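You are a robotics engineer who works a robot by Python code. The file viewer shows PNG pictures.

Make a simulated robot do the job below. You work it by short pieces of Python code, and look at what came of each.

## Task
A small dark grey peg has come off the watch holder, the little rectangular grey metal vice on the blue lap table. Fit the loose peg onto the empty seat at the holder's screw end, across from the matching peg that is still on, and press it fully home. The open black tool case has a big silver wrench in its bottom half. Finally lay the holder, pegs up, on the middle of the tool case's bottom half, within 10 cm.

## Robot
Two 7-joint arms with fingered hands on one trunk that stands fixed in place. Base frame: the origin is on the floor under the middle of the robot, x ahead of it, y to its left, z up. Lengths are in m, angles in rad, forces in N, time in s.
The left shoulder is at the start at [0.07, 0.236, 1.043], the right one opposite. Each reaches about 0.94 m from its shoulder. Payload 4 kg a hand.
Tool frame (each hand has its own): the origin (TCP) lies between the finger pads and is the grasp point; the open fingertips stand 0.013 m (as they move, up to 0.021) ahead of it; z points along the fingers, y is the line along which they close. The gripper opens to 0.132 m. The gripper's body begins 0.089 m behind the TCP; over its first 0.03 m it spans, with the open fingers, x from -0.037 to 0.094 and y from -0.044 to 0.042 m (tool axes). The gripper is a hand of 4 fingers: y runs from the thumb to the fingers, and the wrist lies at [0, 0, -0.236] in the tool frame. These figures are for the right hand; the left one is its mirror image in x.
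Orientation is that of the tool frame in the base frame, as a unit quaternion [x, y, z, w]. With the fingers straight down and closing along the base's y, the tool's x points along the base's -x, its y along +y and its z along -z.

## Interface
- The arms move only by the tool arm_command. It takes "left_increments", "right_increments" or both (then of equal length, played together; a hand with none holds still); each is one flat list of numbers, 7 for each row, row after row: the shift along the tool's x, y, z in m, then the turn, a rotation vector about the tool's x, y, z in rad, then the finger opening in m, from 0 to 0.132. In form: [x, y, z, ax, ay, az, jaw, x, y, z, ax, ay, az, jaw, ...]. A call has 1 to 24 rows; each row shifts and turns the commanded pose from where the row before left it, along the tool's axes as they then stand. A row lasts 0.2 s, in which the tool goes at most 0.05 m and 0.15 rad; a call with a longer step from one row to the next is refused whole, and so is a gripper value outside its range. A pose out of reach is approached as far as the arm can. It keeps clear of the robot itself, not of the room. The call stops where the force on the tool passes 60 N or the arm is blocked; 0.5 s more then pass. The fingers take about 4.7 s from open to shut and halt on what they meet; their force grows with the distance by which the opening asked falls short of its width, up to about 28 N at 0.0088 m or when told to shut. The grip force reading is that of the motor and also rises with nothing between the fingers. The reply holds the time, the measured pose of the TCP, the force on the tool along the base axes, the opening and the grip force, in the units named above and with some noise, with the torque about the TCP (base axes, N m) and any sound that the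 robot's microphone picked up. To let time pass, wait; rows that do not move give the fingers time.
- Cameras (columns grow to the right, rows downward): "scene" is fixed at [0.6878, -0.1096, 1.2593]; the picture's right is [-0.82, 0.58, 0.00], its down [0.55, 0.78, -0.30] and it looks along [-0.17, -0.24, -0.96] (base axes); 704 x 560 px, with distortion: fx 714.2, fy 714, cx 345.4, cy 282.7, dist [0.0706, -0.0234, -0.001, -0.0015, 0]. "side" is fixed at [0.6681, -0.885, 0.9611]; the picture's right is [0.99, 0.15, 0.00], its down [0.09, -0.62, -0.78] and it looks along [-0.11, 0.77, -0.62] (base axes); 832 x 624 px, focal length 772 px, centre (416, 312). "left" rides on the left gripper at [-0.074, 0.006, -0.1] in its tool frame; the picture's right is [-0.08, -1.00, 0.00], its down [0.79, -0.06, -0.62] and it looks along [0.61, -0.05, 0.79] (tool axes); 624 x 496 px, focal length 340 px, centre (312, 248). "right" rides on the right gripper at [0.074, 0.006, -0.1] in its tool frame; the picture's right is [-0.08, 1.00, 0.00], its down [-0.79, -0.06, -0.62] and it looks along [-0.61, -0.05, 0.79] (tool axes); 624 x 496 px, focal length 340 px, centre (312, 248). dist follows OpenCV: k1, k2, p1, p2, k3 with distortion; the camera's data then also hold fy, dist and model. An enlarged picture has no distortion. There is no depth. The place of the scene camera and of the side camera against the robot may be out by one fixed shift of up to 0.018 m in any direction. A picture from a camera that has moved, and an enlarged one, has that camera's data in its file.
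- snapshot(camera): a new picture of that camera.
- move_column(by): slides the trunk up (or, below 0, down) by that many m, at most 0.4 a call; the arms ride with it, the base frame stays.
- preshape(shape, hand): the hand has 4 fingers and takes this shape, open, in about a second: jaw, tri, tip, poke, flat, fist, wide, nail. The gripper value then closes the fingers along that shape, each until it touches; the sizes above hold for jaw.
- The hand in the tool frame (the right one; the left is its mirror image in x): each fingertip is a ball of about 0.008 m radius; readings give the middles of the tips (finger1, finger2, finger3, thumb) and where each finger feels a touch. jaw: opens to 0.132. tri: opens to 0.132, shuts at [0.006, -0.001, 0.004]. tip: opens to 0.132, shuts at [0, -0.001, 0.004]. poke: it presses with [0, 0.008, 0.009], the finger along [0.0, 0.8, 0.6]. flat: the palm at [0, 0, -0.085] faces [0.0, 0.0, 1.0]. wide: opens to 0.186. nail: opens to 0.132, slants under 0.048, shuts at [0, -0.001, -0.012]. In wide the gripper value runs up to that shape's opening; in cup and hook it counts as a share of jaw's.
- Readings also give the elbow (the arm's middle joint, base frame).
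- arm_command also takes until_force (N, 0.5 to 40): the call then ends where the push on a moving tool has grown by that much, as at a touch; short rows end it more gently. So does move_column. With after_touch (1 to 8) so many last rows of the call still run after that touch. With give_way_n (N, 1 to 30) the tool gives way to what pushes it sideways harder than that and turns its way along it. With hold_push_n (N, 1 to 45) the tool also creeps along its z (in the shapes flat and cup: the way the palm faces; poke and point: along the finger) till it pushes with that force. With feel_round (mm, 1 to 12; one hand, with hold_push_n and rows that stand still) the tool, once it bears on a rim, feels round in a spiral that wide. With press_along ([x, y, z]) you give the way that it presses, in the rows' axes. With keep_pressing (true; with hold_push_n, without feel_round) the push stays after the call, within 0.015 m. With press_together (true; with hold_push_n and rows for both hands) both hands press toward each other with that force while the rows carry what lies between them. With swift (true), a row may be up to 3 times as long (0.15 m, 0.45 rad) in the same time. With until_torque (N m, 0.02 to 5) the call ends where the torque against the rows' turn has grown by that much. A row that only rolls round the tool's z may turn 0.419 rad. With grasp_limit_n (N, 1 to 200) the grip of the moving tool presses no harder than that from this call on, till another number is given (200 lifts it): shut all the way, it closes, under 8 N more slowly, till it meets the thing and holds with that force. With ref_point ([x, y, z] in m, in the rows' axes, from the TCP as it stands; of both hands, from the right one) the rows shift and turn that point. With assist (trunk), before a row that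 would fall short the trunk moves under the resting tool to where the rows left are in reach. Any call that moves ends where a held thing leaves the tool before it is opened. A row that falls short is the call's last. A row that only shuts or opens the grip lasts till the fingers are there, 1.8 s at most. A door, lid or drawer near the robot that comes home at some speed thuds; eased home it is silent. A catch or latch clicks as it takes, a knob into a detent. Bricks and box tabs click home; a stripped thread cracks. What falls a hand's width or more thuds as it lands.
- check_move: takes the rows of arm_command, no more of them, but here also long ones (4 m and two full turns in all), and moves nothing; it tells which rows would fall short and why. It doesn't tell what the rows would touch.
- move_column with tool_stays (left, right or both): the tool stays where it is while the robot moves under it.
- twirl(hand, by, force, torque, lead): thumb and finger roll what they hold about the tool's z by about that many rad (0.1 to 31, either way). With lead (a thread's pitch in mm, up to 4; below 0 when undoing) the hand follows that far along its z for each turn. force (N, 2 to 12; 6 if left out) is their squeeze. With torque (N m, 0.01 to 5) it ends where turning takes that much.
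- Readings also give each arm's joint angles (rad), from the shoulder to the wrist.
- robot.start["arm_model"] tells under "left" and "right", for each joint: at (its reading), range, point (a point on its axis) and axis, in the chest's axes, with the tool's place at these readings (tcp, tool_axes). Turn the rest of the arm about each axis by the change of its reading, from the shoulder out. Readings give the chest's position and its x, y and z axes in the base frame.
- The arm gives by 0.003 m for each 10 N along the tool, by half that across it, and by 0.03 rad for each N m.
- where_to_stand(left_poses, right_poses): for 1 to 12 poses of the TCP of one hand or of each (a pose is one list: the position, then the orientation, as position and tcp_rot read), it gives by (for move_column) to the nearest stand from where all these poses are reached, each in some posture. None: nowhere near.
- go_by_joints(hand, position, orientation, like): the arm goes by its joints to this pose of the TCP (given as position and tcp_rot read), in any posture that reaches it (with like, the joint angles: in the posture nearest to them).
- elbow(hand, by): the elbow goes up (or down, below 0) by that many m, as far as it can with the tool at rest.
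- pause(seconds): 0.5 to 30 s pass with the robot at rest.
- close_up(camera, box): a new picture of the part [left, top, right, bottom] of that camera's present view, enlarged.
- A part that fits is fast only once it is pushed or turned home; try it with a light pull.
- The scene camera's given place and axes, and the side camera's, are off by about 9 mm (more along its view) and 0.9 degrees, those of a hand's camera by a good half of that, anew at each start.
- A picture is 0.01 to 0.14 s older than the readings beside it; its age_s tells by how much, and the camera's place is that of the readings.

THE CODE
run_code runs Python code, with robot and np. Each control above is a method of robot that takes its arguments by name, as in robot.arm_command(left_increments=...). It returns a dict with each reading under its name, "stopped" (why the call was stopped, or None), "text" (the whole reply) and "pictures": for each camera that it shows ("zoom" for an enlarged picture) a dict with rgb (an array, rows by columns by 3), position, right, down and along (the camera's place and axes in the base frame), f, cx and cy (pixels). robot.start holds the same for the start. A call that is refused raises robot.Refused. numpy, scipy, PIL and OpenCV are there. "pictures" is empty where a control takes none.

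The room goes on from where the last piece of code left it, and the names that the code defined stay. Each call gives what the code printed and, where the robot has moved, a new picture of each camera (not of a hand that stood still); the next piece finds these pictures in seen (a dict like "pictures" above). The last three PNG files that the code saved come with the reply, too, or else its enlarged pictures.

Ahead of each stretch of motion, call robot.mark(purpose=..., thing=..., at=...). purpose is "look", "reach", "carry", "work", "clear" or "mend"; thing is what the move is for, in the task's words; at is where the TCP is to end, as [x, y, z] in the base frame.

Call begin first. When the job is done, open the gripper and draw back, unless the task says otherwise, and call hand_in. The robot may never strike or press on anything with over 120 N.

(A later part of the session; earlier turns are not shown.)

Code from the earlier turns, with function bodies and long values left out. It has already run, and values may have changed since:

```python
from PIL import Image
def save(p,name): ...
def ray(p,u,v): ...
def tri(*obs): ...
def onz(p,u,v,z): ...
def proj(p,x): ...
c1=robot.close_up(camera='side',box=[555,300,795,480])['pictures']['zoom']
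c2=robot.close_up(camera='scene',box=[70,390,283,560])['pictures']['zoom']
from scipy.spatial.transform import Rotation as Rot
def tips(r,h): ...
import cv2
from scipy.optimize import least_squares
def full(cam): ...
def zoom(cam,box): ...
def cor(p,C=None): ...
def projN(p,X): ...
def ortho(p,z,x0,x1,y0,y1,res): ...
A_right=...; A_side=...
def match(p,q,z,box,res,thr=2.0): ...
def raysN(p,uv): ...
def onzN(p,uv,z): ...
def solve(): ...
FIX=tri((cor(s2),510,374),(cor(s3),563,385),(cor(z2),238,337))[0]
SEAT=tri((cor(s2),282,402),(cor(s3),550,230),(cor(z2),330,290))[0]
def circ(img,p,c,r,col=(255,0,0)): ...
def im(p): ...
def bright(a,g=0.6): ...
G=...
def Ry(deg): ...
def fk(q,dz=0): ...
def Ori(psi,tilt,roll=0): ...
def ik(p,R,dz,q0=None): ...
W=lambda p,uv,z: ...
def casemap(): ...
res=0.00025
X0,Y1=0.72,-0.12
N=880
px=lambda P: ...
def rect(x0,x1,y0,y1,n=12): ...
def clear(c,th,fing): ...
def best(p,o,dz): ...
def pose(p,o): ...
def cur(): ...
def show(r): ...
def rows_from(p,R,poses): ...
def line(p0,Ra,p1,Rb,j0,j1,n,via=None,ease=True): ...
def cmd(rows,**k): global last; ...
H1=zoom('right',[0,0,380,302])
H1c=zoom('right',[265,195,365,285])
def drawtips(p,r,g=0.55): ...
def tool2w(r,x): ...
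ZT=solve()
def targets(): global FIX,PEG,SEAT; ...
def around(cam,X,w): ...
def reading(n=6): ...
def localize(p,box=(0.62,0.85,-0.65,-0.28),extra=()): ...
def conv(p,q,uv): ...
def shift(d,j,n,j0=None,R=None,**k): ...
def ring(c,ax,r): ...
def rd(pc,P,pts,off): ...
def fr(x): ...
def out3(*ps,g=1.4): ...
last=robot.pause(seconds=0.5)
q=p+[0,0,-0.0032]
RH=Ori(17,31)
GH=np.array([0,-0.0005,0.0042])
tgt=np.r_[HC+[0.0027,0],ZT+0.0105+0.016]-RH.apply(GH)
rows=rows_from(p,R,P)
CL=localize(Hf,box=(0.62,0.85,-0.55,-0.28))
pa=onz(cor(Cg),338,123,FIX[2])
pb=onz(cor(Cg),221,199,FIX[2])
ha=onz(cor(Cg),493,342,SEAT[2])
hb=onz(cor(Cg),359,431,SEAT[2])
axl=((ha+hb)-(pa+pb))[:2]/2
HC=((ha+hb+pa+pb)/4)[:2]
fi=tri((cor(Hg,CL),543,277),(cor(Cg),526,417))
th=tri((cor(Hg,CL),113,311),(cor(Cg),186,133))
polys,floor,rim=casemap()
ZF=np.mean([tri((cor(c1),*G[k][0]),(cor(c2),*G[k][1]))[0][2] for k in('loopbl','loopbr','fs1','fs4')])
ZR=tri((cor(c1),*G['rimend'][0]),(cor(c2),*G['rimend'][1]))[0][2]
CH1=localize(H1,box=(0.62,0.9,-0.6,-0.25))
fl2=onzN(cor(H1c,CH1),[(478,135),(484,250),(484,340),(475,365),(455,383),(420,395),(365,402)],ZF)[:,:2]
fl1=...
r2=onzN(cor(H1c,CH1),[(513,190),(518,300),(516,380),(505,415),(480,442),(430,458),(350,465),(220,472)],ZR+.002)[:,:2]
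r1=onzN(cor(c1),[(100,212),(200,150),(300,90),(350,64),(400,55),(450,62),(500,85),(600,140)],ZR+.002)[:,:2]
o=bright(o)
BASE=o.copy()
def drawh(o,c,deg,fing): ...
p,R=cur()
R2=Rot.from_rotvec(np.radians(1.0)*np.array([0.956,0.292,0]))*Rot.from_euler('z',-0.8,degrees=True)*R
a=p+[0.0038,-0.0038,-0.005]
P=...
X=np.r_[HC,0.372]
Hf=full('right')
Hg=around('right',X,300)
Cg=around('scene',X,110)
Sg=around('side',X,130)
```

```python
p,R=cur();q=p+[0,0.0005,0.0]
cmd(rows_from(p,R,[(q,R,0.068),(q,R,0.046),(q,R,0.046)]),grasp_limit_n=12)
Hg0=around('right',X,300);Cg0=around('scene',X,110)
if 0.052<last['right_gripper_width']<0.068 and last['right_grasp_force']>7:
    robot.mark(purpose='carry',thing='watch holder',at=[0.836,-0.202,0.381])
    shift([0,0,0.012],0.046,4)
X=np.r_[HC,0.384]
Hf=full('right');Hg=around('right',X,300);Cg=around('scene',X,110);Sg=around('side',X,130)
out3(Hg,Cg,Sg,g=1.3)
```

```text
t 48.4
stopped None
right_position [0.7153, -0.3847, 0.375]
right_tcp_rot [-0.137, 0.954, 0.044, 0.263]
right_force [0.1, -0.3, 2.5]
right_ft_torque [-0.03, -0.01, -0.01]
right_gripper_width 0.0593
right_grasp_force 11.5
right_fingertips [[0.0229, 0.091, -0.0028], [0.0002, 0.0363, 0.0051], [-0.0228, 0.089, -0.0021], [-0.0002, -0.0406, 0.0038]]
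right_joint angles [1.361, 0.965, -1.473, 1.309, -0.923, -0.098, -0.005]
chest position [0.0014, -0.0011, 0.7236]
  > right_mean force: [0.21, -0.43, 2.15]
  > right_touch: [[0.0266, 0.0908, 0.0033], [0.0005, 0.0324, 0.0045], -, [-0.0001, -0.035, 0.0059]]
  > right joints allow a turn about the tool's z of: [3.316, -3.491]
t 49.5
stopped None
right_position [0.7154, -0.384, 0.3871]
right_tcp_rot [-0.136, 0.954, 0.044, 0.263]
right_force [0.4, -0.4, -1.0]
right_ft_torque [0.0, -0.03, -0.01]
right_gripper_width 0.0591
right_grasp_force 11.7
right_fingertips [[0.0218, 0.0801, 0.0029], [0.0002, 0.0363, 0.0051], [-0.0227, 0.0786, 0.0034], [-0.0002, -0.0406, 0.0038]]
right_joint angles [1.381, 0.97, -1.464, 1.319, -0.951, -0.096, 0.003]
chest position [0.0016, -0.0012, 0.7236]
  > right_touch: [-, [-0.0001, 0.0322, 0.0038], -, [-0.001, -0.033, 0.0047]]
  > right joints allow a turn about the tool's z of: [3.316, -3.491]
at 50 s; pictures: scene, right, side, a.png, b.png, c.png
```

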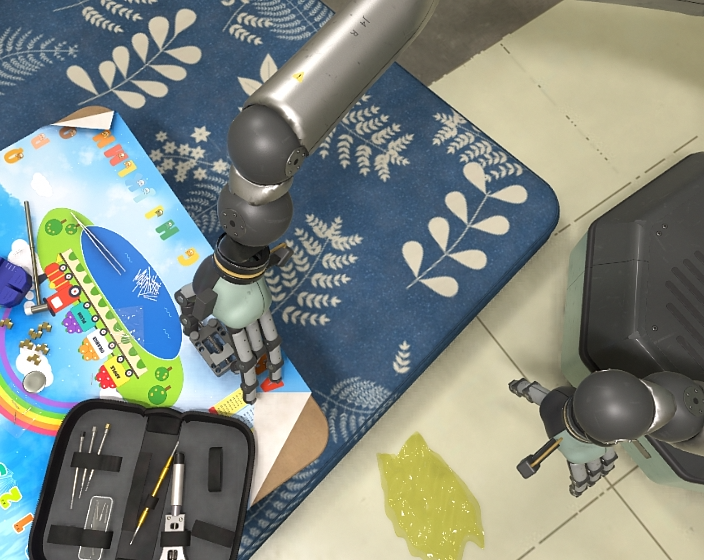

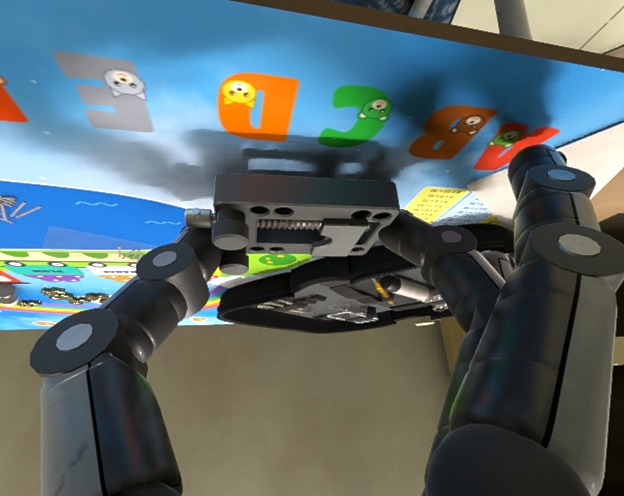

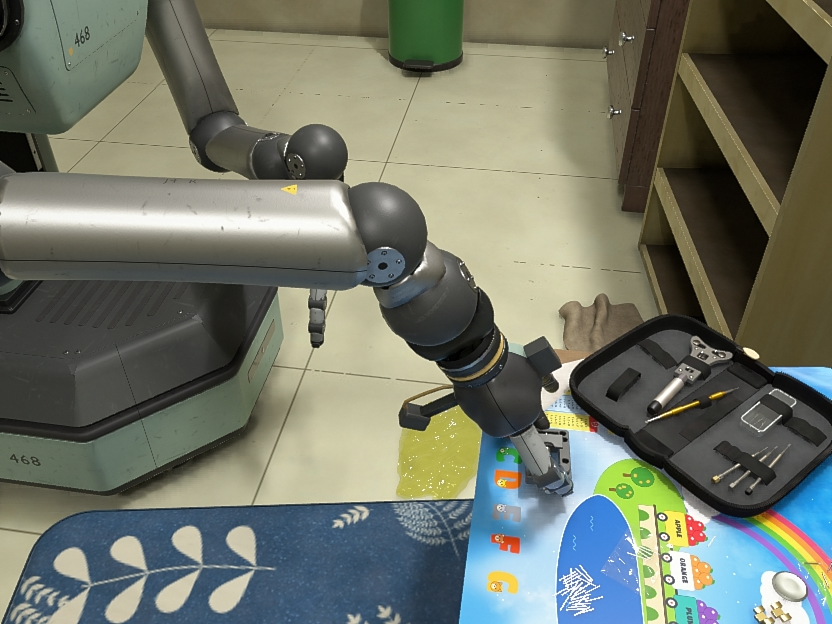

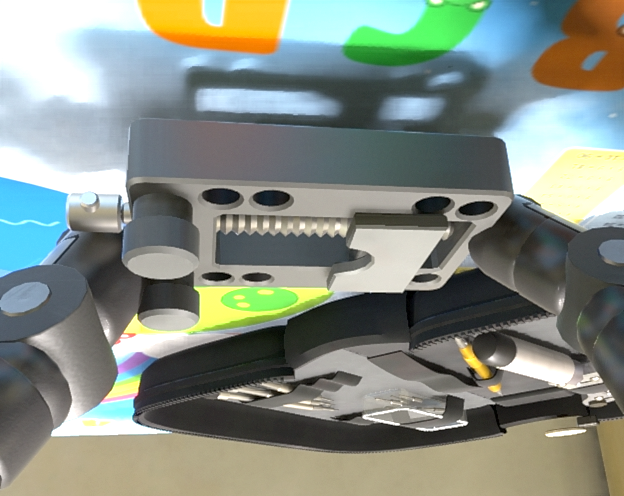

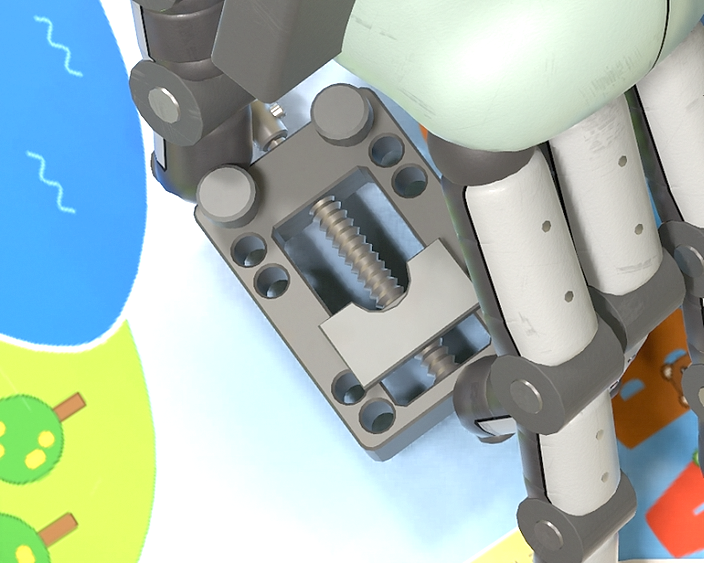

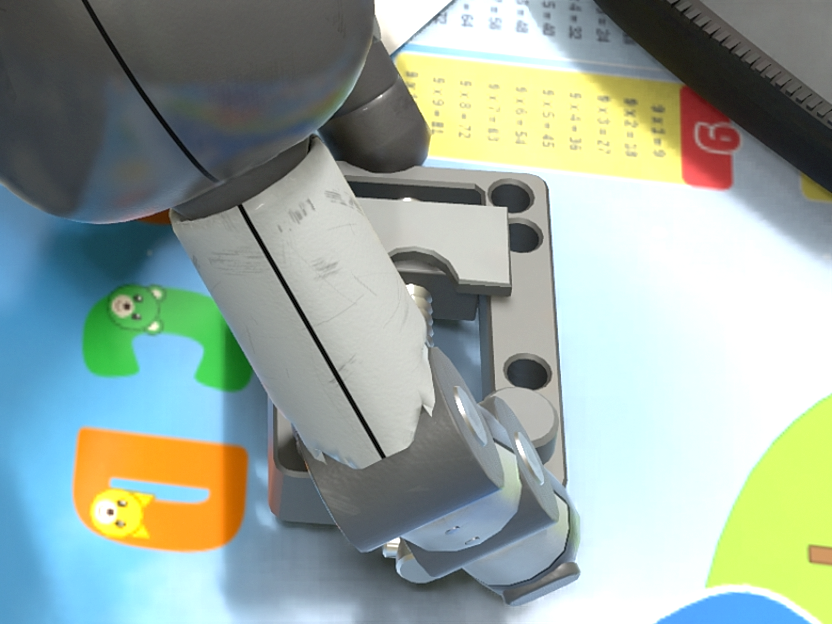

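```python
CL=localize(Hf,box=(0.62,0.85,-0.55,-0.28))
MOD={'pa':[-.0135,-.0261,.0103],'pb':[.0135,-.0261,.0103],'ha':[-.0155,.0261,0],'hb':[.0155,.0261,0],'h3b':[.0166,-.0093,0],'h3a':[-.0166,-.0093,0]}
def fit_holder(obs,x0):
    def r(x):
        Rh=Rot.from_euler('xyz',x[3:]);return np.concatenate([(projN(p,x[:3]+Rh.apply(MOD[k]))-uv)/p['f']*np.linalg.norm(x[:3]-p['position'])*1000 for p,k,uv in obs])
    S=least_squares(r,x0,x_scale=[.001]*3+[.02]*3);print('holder',S.x[:3],np.degrees(S.x[3:]),S.fun.round(1));return S.x[:3],Rot.from_euler('xyz',S.x[3:])
a_,b_,c_=cor(Cg),cor(Sg),cor(Hg,CL)
hp,hR=fit_holder([(a_,'pa',(340,109)),(a_,'pb',(224,191)),(a_,'hb',(377,415)),(a_,'h3b',(271,281)),(a_,'h3a',(409,180)),(b_,'hb',(510,195)),(b_,'h3b',(527,371)),(c_,'pa',(160,266)),(c_,'pb',(168,320)),(c_,'ha',(476,208)),(c_,'hb',(424,278))],np.r_[HC,0.383,0,0,0.05])
p,R=cur()
hp_t=R.inv().apply(hp-p);hR_t=R.inv()*hR
def tool_for(c,deg):
    Rt=Rot.from_euler('z',deg,degrees=True)*hR_t.inv();return np.array(c)-Rt.apply(hp_t),Rt
SPOT=np.array([0.8362,-0.2012]);TH=-32
pe,Re=tool_for(np.r_[SPOT,ZF+0.011+0.024],TH);print(pe,Re.apply([0,0,1]),(Re*R.inv()).as_rotvec())
P=line(p,R,pe,Re,0.046,0.046,18,via=[p+[0,0,0.075],pe+[-0.01,-0.02,0.04]])
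rows=rows_from(p,R,P)
for q,S_,j in P: print(q,(q+S_.apply([0.023,0.078,0.0035]))[2])
pf,_=tool_for(np.r_[SPOT,ZF+0.009],TH)
print(robot.check_move(right_increments=rows_from(p,R,P+[(pf,Re,0.046)]))['text'])
print('cabinet',onz(cor(A_side),640,247,0),onz(cor(A_side),660,315,0),tri((cor(A_side),738,345),(cor(A_right),455,305)))
```

```text
loc 159 [-0.      0.0007  0.0006  0.0013 -0.0037 -0.0065] 0.5345970179162871
holder [ 0.7145 -0.3828  0.384 ] [ 0.38   -0.461   2.8517] [-0.4 -0.   0.1  0.   0.   0.  -0.2 -0.4 -0.1 -0.4  0.1 -0.2  0.1 -0.
  0.4 -0.3  0.1  0.   0.2  0.1  0.  -0.3]
[ 0.8363 -0.2027  0.4039] [ 0.4821 -0.1535 -0.8626] [-0.0045  0.0096 -0.6083]
[ 0.7157 -0.3835  0.3941] 0.38021336479894663
[ 0.7171 -0.3816  0.402 ] 0.38815797020261994
[ 0.7199 -0.3775  0.4103] 0.3964086338755592
[ 0.7244 -0.3709  0.4182] 0.4043419300014749
[ 0.7308 -0.3615  0.4253] 0.4114219203990087
[ 0.7391 -0.3494  0.4311] 0.41722741228252097
[ 0.749  -0.3348  0.4353] 0.42146742949307137
[ 0.7602 -0.3184  0.4379] 0.42398573954832575
[ 0.7721 -0.3009  0.4386] 0.42475580094590765
[ 0.7842 -0.283   0.4378] 0.42386788683110393
[ 0.7957 -0.2658  0.4354] 0.42151040238068793
[ 0.8064 -0.2498  0.4319] 0.41794754402431494
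[ 0.8155 -0.2359  0.4274] 0.4134954488828429
[ 0.823  -0.2244  0.4225] 0.4084988525080478
[ 0.8287 -0.2156  0.4173] 0.4033100121237802
[ 0.8326 -0.2092  0.4123] 0.3982712610659219
[ 0.835  -0.2051  0.4077] 0.39370203797979386
[ 0.8363 -0.2027  0.4039] 0.38989058155392714
every row is in reach
right fingertips at the last pose, as now bent (base frame): [[0.845, -0.121, 0.365], [0.851, -0.169, 0.375], [0.883, -0.136, 0.388], [0.826, -0.241, 0.375]]
cabinet [0.9363 0.5879 0.    ] [0.9589 0.349  0.    ] (array([0.974 , 0.0035, 0.1406]), [0.0746, 0.0746])
at 50 s; pictures: scene, side
```

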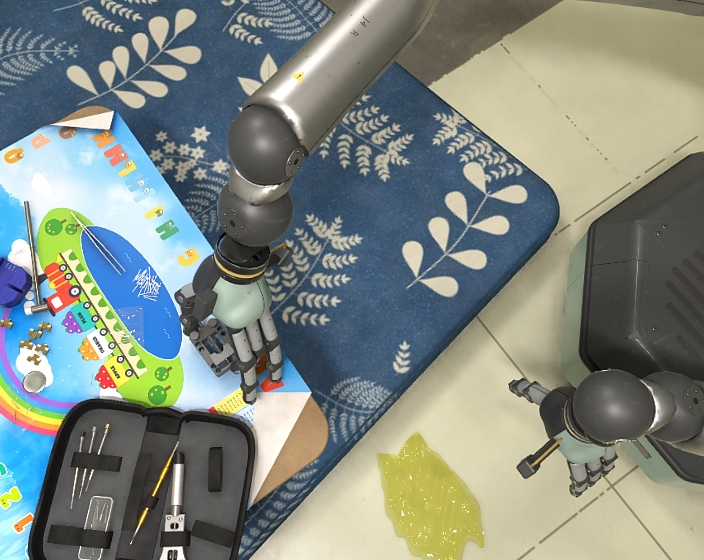

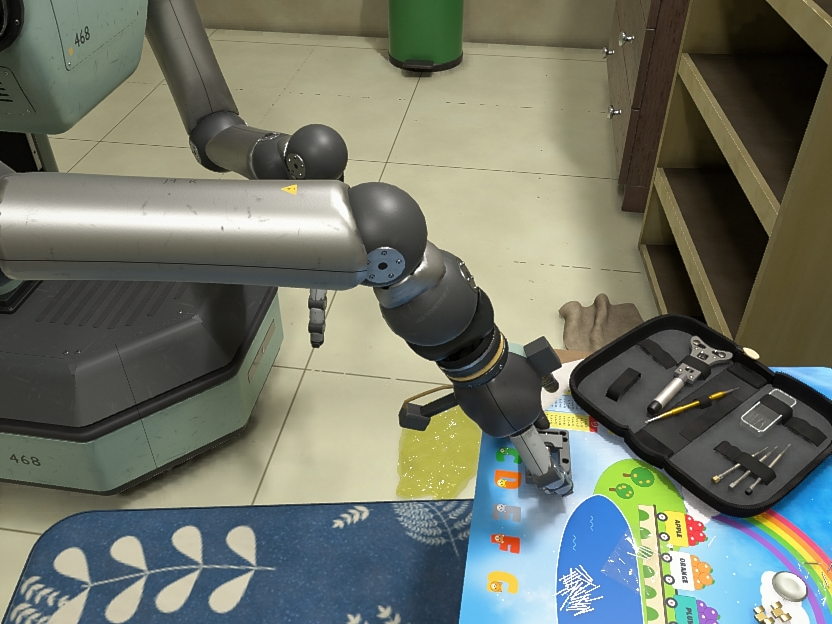

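```python
cmd(rows)
X=np.r_[SPOT,0.39]
Hf=full('right');Hg=around('right',X,330);Cg=around('scene',X,120);Sg=around('side',X,130)
for p_,n in zip((Hg,Cg,Sg),'abc'): Image.fromarray(bright(im(p_),.65)).save(n+'.png')
```

```text
t 53.6
stopped None
right_position [0.8389, -0.2018, 0.4035]
right_tcp_rot [0.156, 0.953, -0.036, 0.258]
right_force [0.6, -0.6, -1.5]
right_ft_torque [0.0, -0.02, 0.0]
right_gripper_width 0.0736
right_grasp_force 12.4
right_fingertips [[0.0237, 0.0784, 0.0032], [0.0002, 0.0363, 0.0051], [-0.0227, 0.0786, 0.0034], [-0.0002, -0.0406, 0.0038]]
right_joint angles [1.477, 0.141, -1.449, 0.49, -1.073, -0.435, 0.531]
chest position [0.0035, 0.0005, 0.7225]
  > right_touch: [-, [0.0001, 0.0319, 0.0039], -, [-0.0019, -0.032, 0.0041]]
  > right joints allow a turn about the tool's z of: [6.283, -4.189]
at 54 s; pictures: scene, right, side, a.png, b.png, c.png
```

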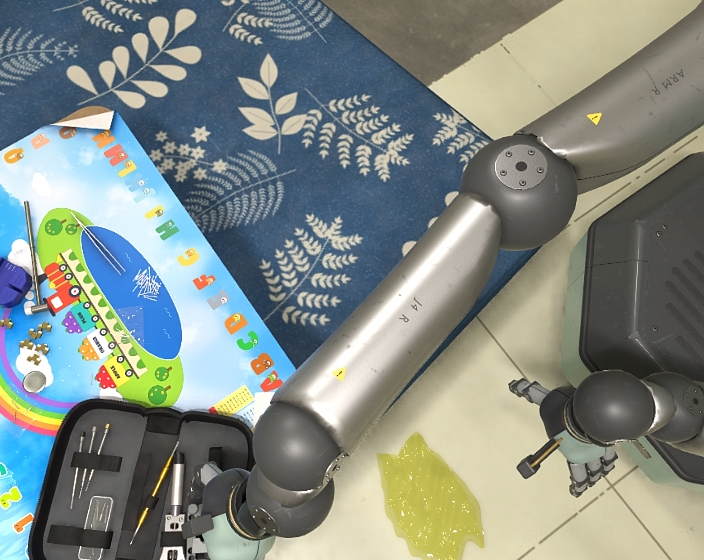

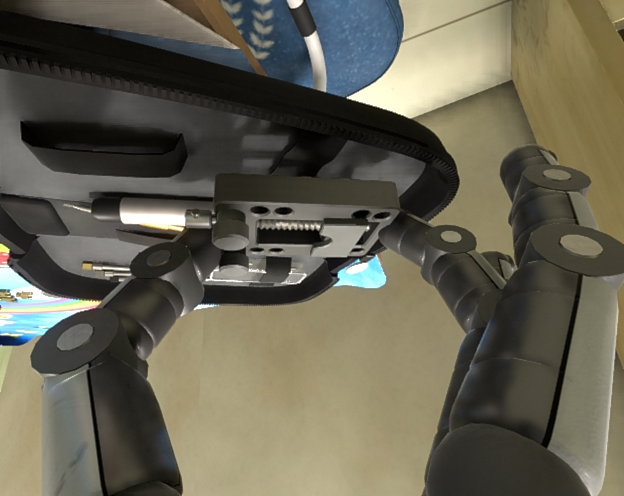

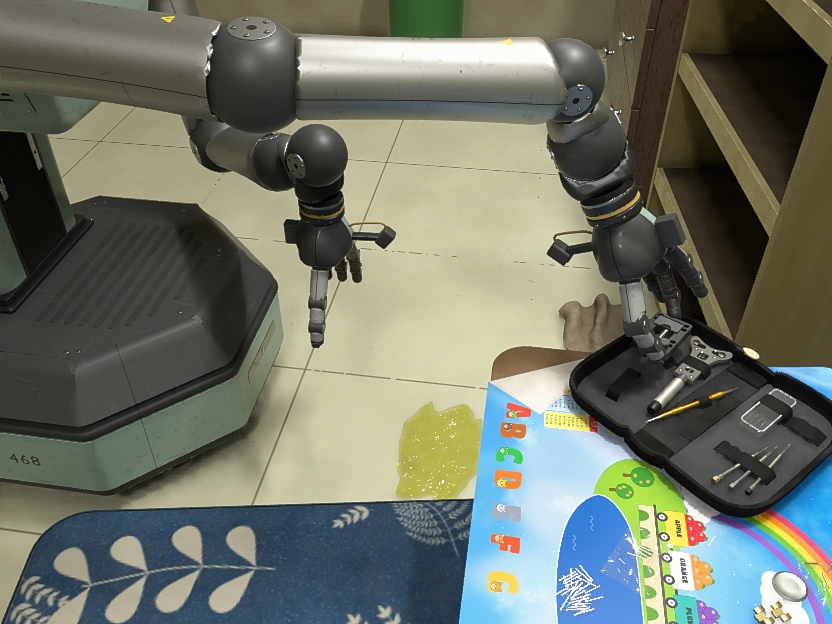

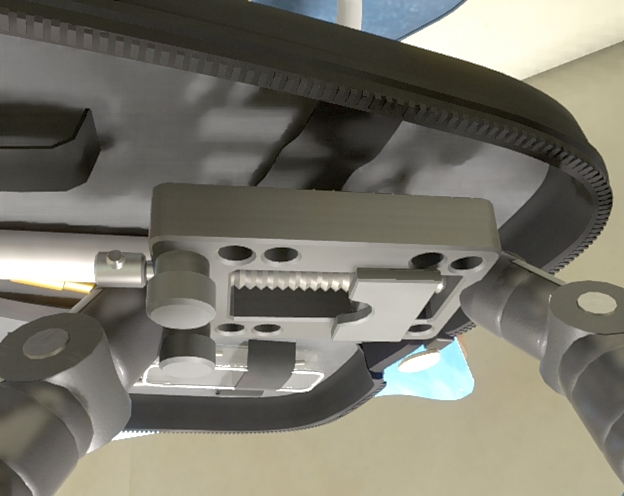

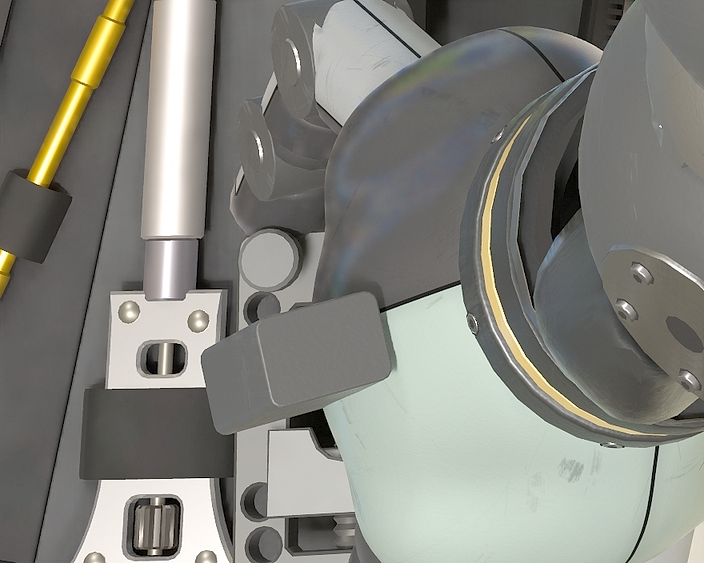

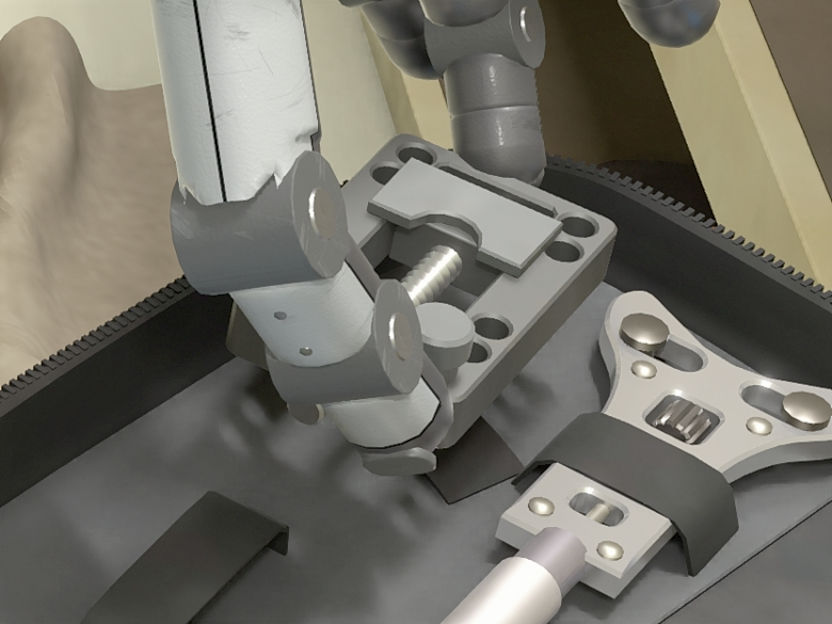

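```python
a_,b_=cor(Cg),cor(Sg)
hp,hR=fit_holder([(a_,'pb',(268,261)),(a_,'hb',(263,548)),(b_,'hb',(578,224)),(b_,'ha',(416,153)),(b_,'h3b',(492,326)),(b_,'pb',(443,323))],np.r_[SPOT,0.40,0,0,-0.55])
yaw=np.degrees(hR.as_euler('xyz')[2])
o=BASE.copy();T=tips(last,'right');print(T)
drawh(o,hp[:2],yaw,[])
for t in T: cv2.circle(o,tuple(int(v) for v in px(t[:2])),34,(255,0,255),1)
Image.fromarray(o).save('a.png')
def box3(I,p,c,deg):
    Rh=Rot.from_euler('z',deg,degrees=True)
    for P,z,col in((rect(-.0214,.0214,-.031,.031,2),-.011,(255,255,0)),(rect(-.0033,.0033,-.043,-.031,2),-.005,(255,0,0))):
        Q=c+Rh.apply(np.c_[P,np.full(len(P),z)]);cv2.polylines(I,[projN(cor(p),Q).astype(np.int32)],True,col,1)
I=bright(im(c1));box3(I,c1,np.r_[hp[:2],ZF+0.011],yaw);Image.fromarray(cv2.resize(I[60:360,200:600],None,fx=2.2,fy=2.2)).save('b.png')
```

```text
holder [ 0.8367 -0.2006  0.4016] [  0.2952  -0.6863 -31.9224] [-0.1 -0.1  0.3  0.   0.1 -0.   0.2  0.   0.1  0.1 -0.2 -0.1]
[[ 0.8458 -0.1213  0.3897]
 [ 0.8526 -0.1681  0.3994]
 [ 0.8839 -0.1341  0.4129]
 [ 0.8281 -0.2409  0.3998]]
at 54 s; pictures: a.png, b.png
```

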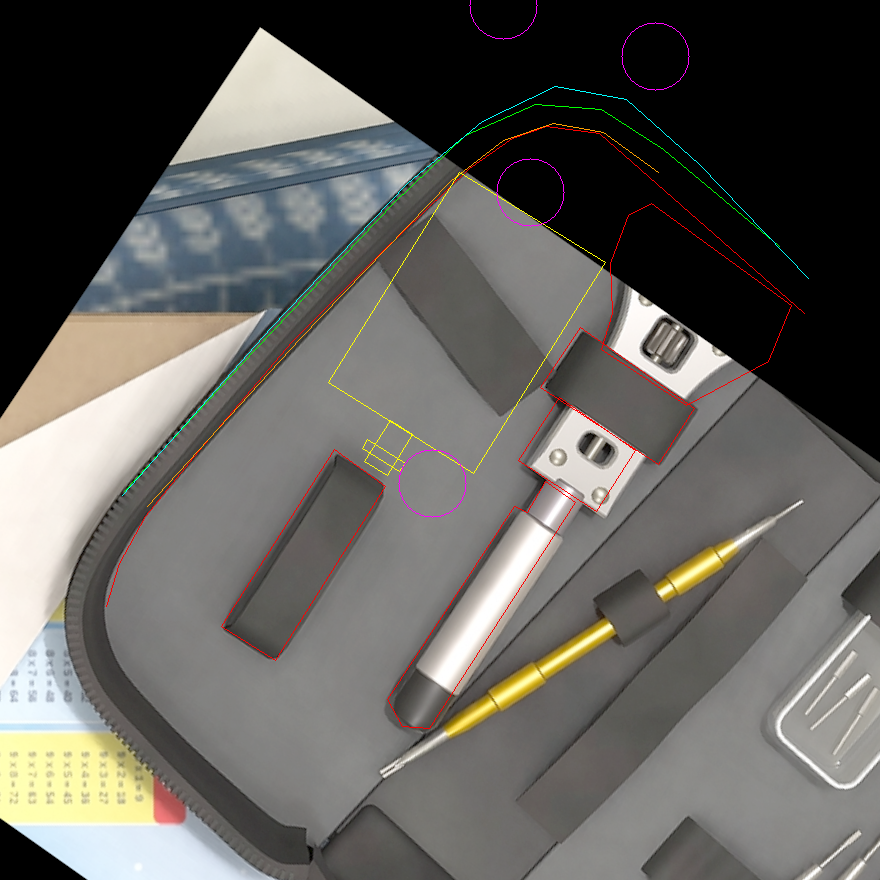

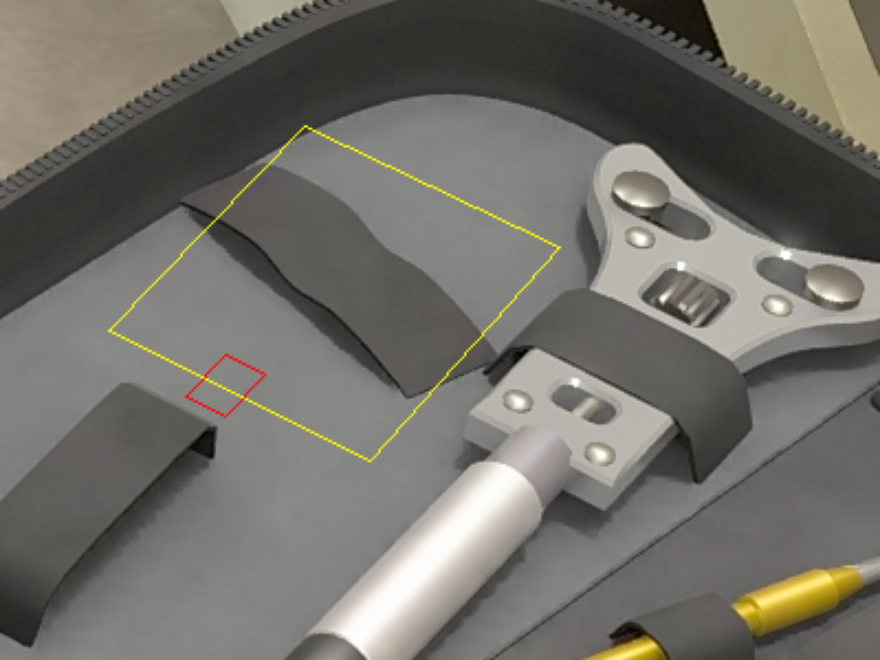

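```python
p,R=cur()
P=[(p+[-0.0001,0,-z],R,0.046) for z in (0.003,0.007,0.011,0.014,0.017,0.019,0.0205,0.022,0.023,0.024,0.025,0.026,0.027)]
cmd(rows_from(p,R,P),until_force=2)
X=np.r_[SPOT,0.377]
Hg=around('right',X,330);Cg=around('scene',X,120);Sg=around('side',X,130)
for p_,n in zip((Hg,Cg,Sg),'abc'): Image.fromarray(bright(im(p_),.65)).save(n+'.png')
```

```text
t 56.0
stopped stopped in row 10 (right hand): the force on the tool changed by as much as was asked; the commanded pose now lies on the row's line, as far along as the tool got
right_position [0.8378, -0.2024, 0.3845]
right_tcp_rot [0.155, 0.953, -0.035, 0.259]
right_force [-1.0, 0.5, 1.3]
right_ft_torque [0.05, 0.02, 0.03]
right_gripper_width 0.0737
right_grasp_force 12.8
right_fingertips [[0.0237, 0.0784, 0.0032], [0.0002, 0.0363, 0.0051], [-0.0227, 0.0786, 0.0034], [-0.0002, -0.0406, 0.0038]]
right_joint angles [1.447, 0.129, -1.456, 0.461, -1.031, -0.428, 0.508]
chest position [0.0033, 0.0006, 0.7225]
  > right_touch: [-, [0.0006, 0.0324, 0.0038], -, [-0.0008, -0.0331, 0.0041]]
  > right joints allow a turn about the tool's z of: [6.283, -4.189]
  > stopped in row 10 (right hand): the force on the tool changed by as much as was asked; the commanded pose now lies on the row's line, as far along as the tool got
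at 56 s; pictures: scene, right, side, a.png, b.png, c.png
```

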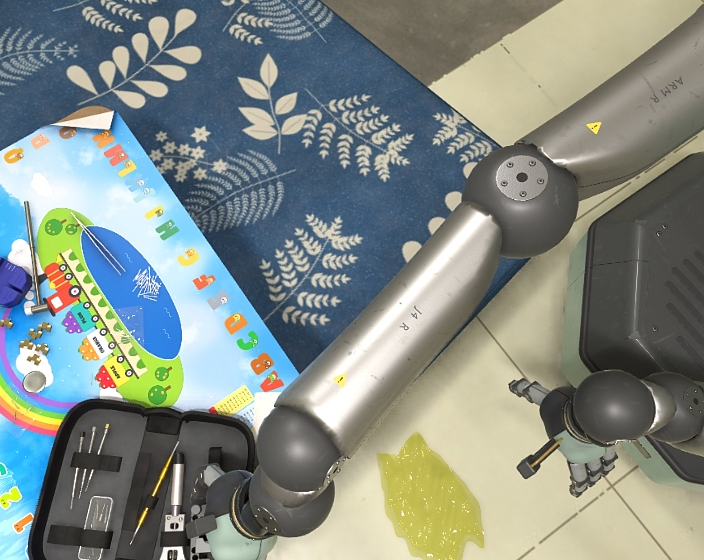

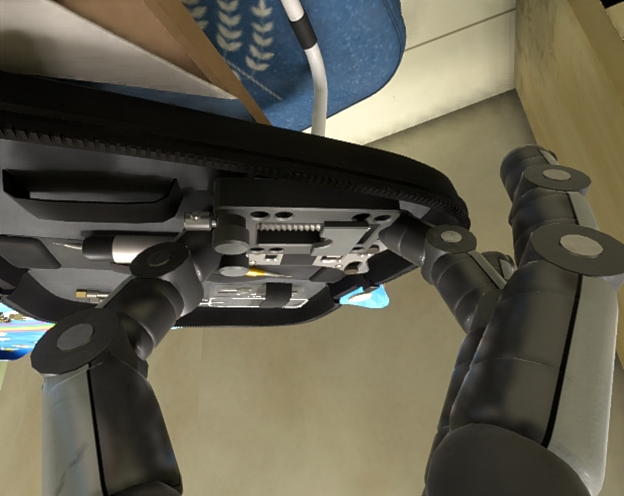

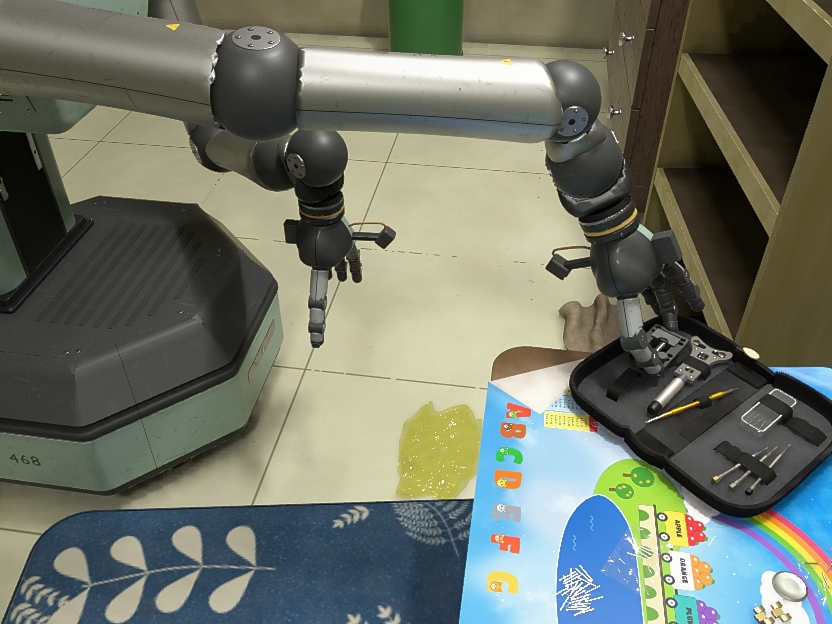

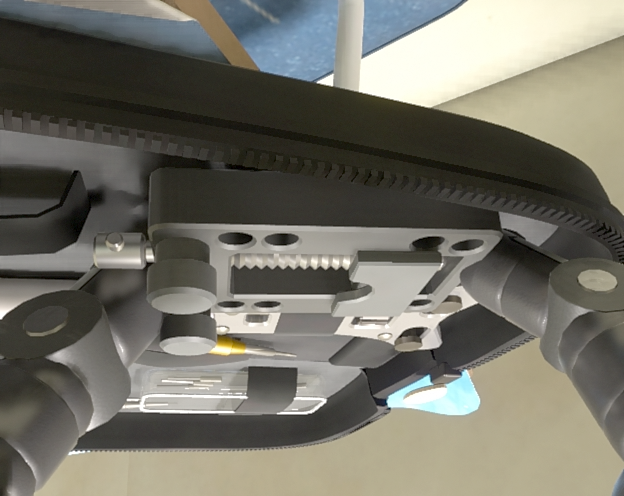

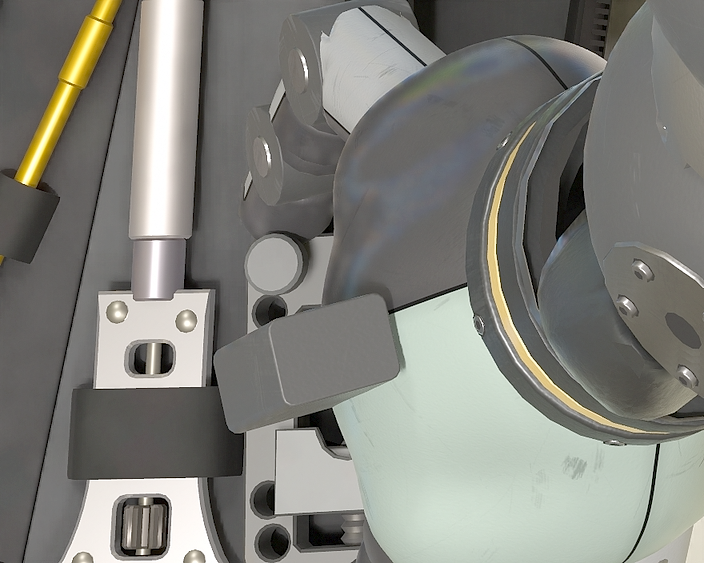

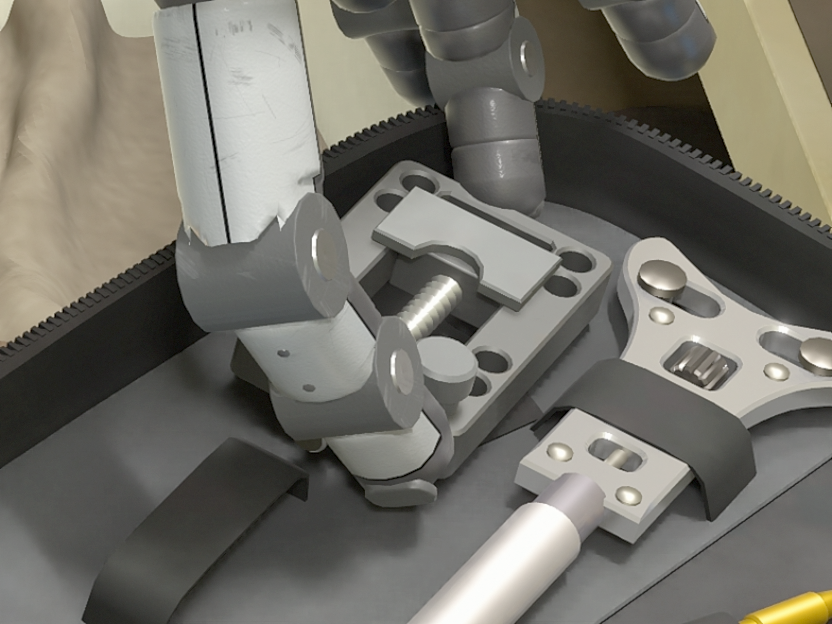

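```python
a_,b_=cor(Cg),cor(Sg)
hp2,hR2=fit_holder([(a_,'pb',(274,264)),(a_,'hb',(273,542)),(b_,'hb',(575,261)),(b_,'ha',(420,181)),(b_,'h3b',(490,360)),(b_,'pb',(447,358))],np.r_[SPOT,0.38,0,0,-0.55])
print(hR2.apply([0,0,1]),(hR.inv()*hR2).as_rotvec()*57.3)
for c in [(-.0214,-.031),(.0214,-.031),(.0214,.031),(-.0214,.031)]: print(c,hp2+hR2.apply([*c,-0.011])-[0,0,ZF])
print('strap hump',tri((cor(c1),345,196),(cor(H1c,CH1),377,313)),tri((cor(c1),365,166),(cor(H1c,CH1),372,345)))
print(onz(cor(Sg),559,452,0.3755),onz(cor(c1),435,242,0.3755))
```

```text
holder [ 0.8373 -0.2007  0.382 ] [ -0.8313   3.2376 -32.2617] [-0.5  0.  -0.1  0.3 -0.1 -0.  -0.  -0.  -0.1  0.2 -0.5 -0.2]
[ 0.0555 -0.0179  0.9983] [-1.1186  3.9258 -0.321 ]
(-0.0214, -0.031) [ 0.8021 -0.2153  0.0069]
(0.0214, -0.031) [ 0.8382 -0.2381  0.0045]
(0.0214, 0.031) [ 0.8713 -0.1857  0.0036]
(-0.0214, 0.031) [ 0.8351 -0.1629  0.006 ]
strap hump (array([ 0.8329, -0.2075,  0.3695]), [0.0002, 0.0002]) (array([ 0.8383, -0.2034,  0.3774]), [0.0016, 0.0016])
[ 0.8578 -0.2331  0.3755] [ 0.8578 -0.2328  0.3755]
at 56 s; pictures: none, as the robot has not moved
```

```python
for i in range(3):
    last=robot.pause(seconds=0.5);print(last['right_mean force'],last['right_ft_torque'],last['right_gripper_width'],last.get('right_touch'))
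A=around('side',np.array([0.852,-0.212,0.37]),60);B=around('right',np.array([0.812,-0.222,0.371]),130);C=around('side',np.array([0.811,-0.229,0.371]),50)
for p_,n in zip((A,B,C),'abc'): Image.fromarray(bright(np.clip(im(p_)*1.6,0,255),.55)).save(n+'.png')
```

```text
[0.32, 0.13, 1.38] [0.04, -0.01, -0.01] 0.0737 [None, [0.001, 0.032, 0.0037], None, [-0.0013, -0.0328, 0.0032]]
[0.5, -0.52, 1.44] [0.0, -0.02, 0.03] 0.0736 [None, [0.0011, 0.0318, 0.0038], None, [-0.0011, -0.0338, 0.0046]]
[-0.08, -0.45, 1.19] [0.01, 0.03, 0.03] 0.0736 [None, [0.0017, 0.032, 0.0037], None, [-0.0009, -0.034, 0.0047]]
at 58 s; pictures: scene, side, a.png, b.png, c.png
```

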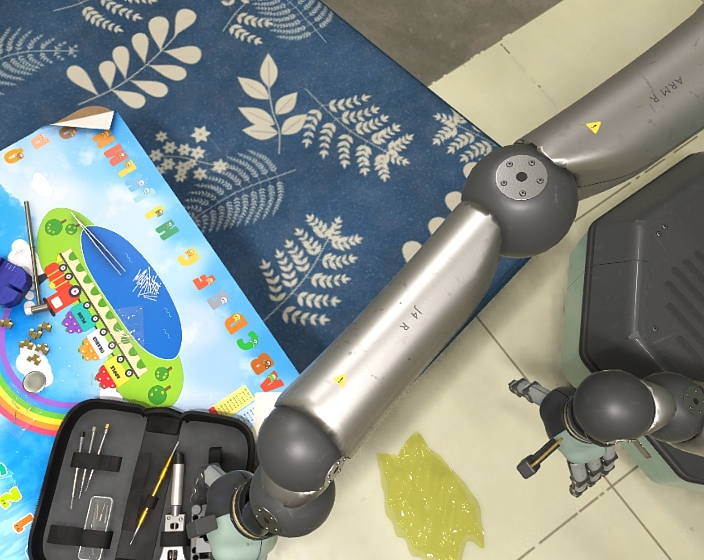

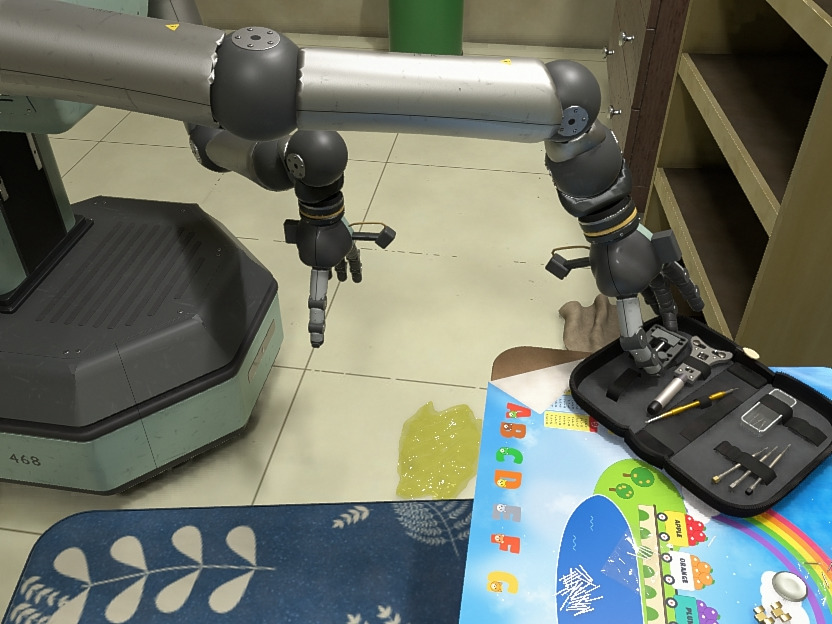

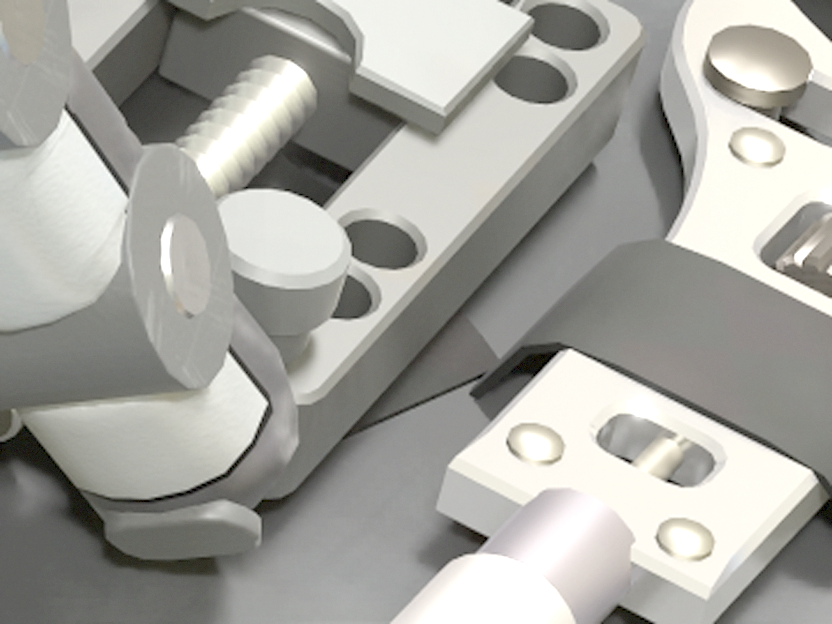

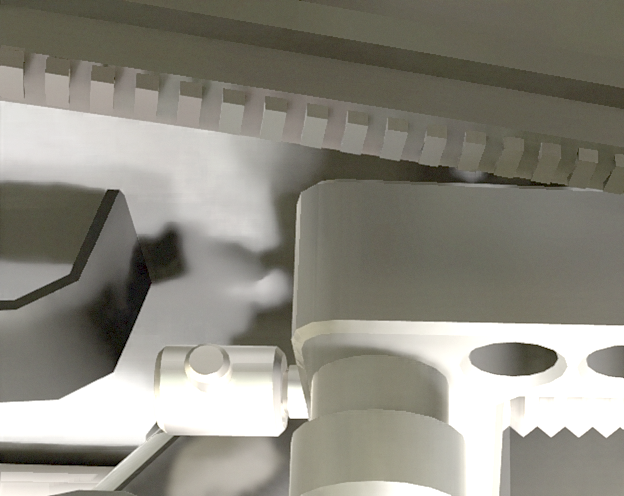

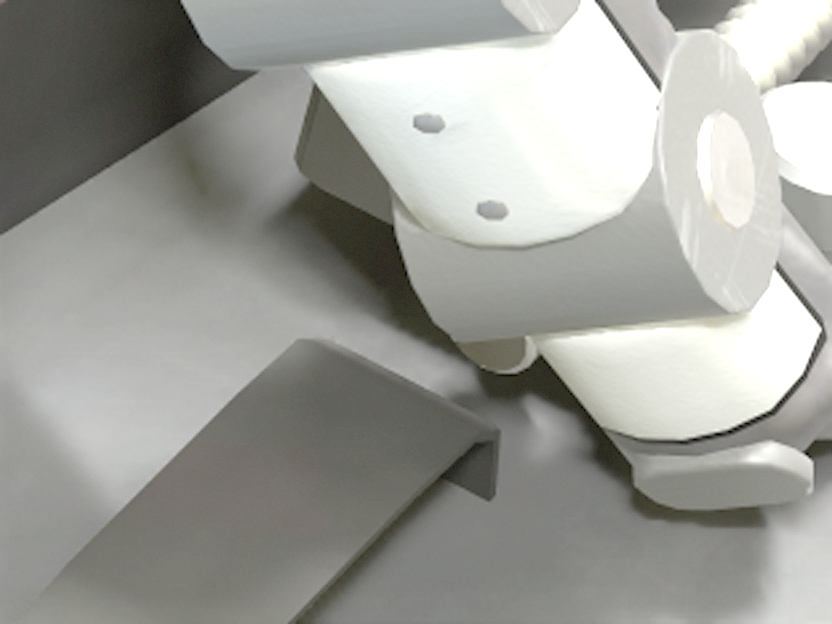

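```python
robot.mark(purpose='clear',thing='watch holder',at=[0.74,-0.19,0.52])
p,R=cur();q=p+[0,0,0.0005]
cmd(rows_from(p,R,[(q,R,0.056),(q,R,0.071),(q,R,0.071)]))
Hg=around('right',X,330);Cg=around('scene',X,120);Sg=around('side',X,130)
for p_,n in zip((Hg,Cg,Sg),'abc'): Image.fromarray(bright(im(p_),.65)).save(n+'.png')
```

```text
t 58.6
stopped None
right_position [0.8381, -0.2021, 0.3847]
right_tcp_rot [0.156, 0.953, -0.036, 0.259]
right_force [0.2, -0.2, 0.1]
right_ft_torque [-0.02, 0.02, -0.01]
right_gripper_width 0.0746
right_grasp_force 11.8
right_fingertips [[0.0232, 0.0766, 0.0041], [0.0001, 0.0376, 0.0056], [-0.0227, 0.0786, 0.0034], [-0.0005, -0.039, 0.0039]]
right_joint angles [1.447, 0.133, -1.454, 0.471, -1.035, -0.431, 0.513]
chest position [0.0034, 0.0005, 0.7225]
  > right_mean force: [0.03, -0.03, -0.06]
  > right_touch: [-, [0.0015, 0.033, 0.0044], -, [-0.0009, -0.0329, 0.0041]]
  > right joints allow a turn about the tool's z of: [6.283, -4.189]
at 59 s; pictures: scene, side, a.png, b.png, c.png
```

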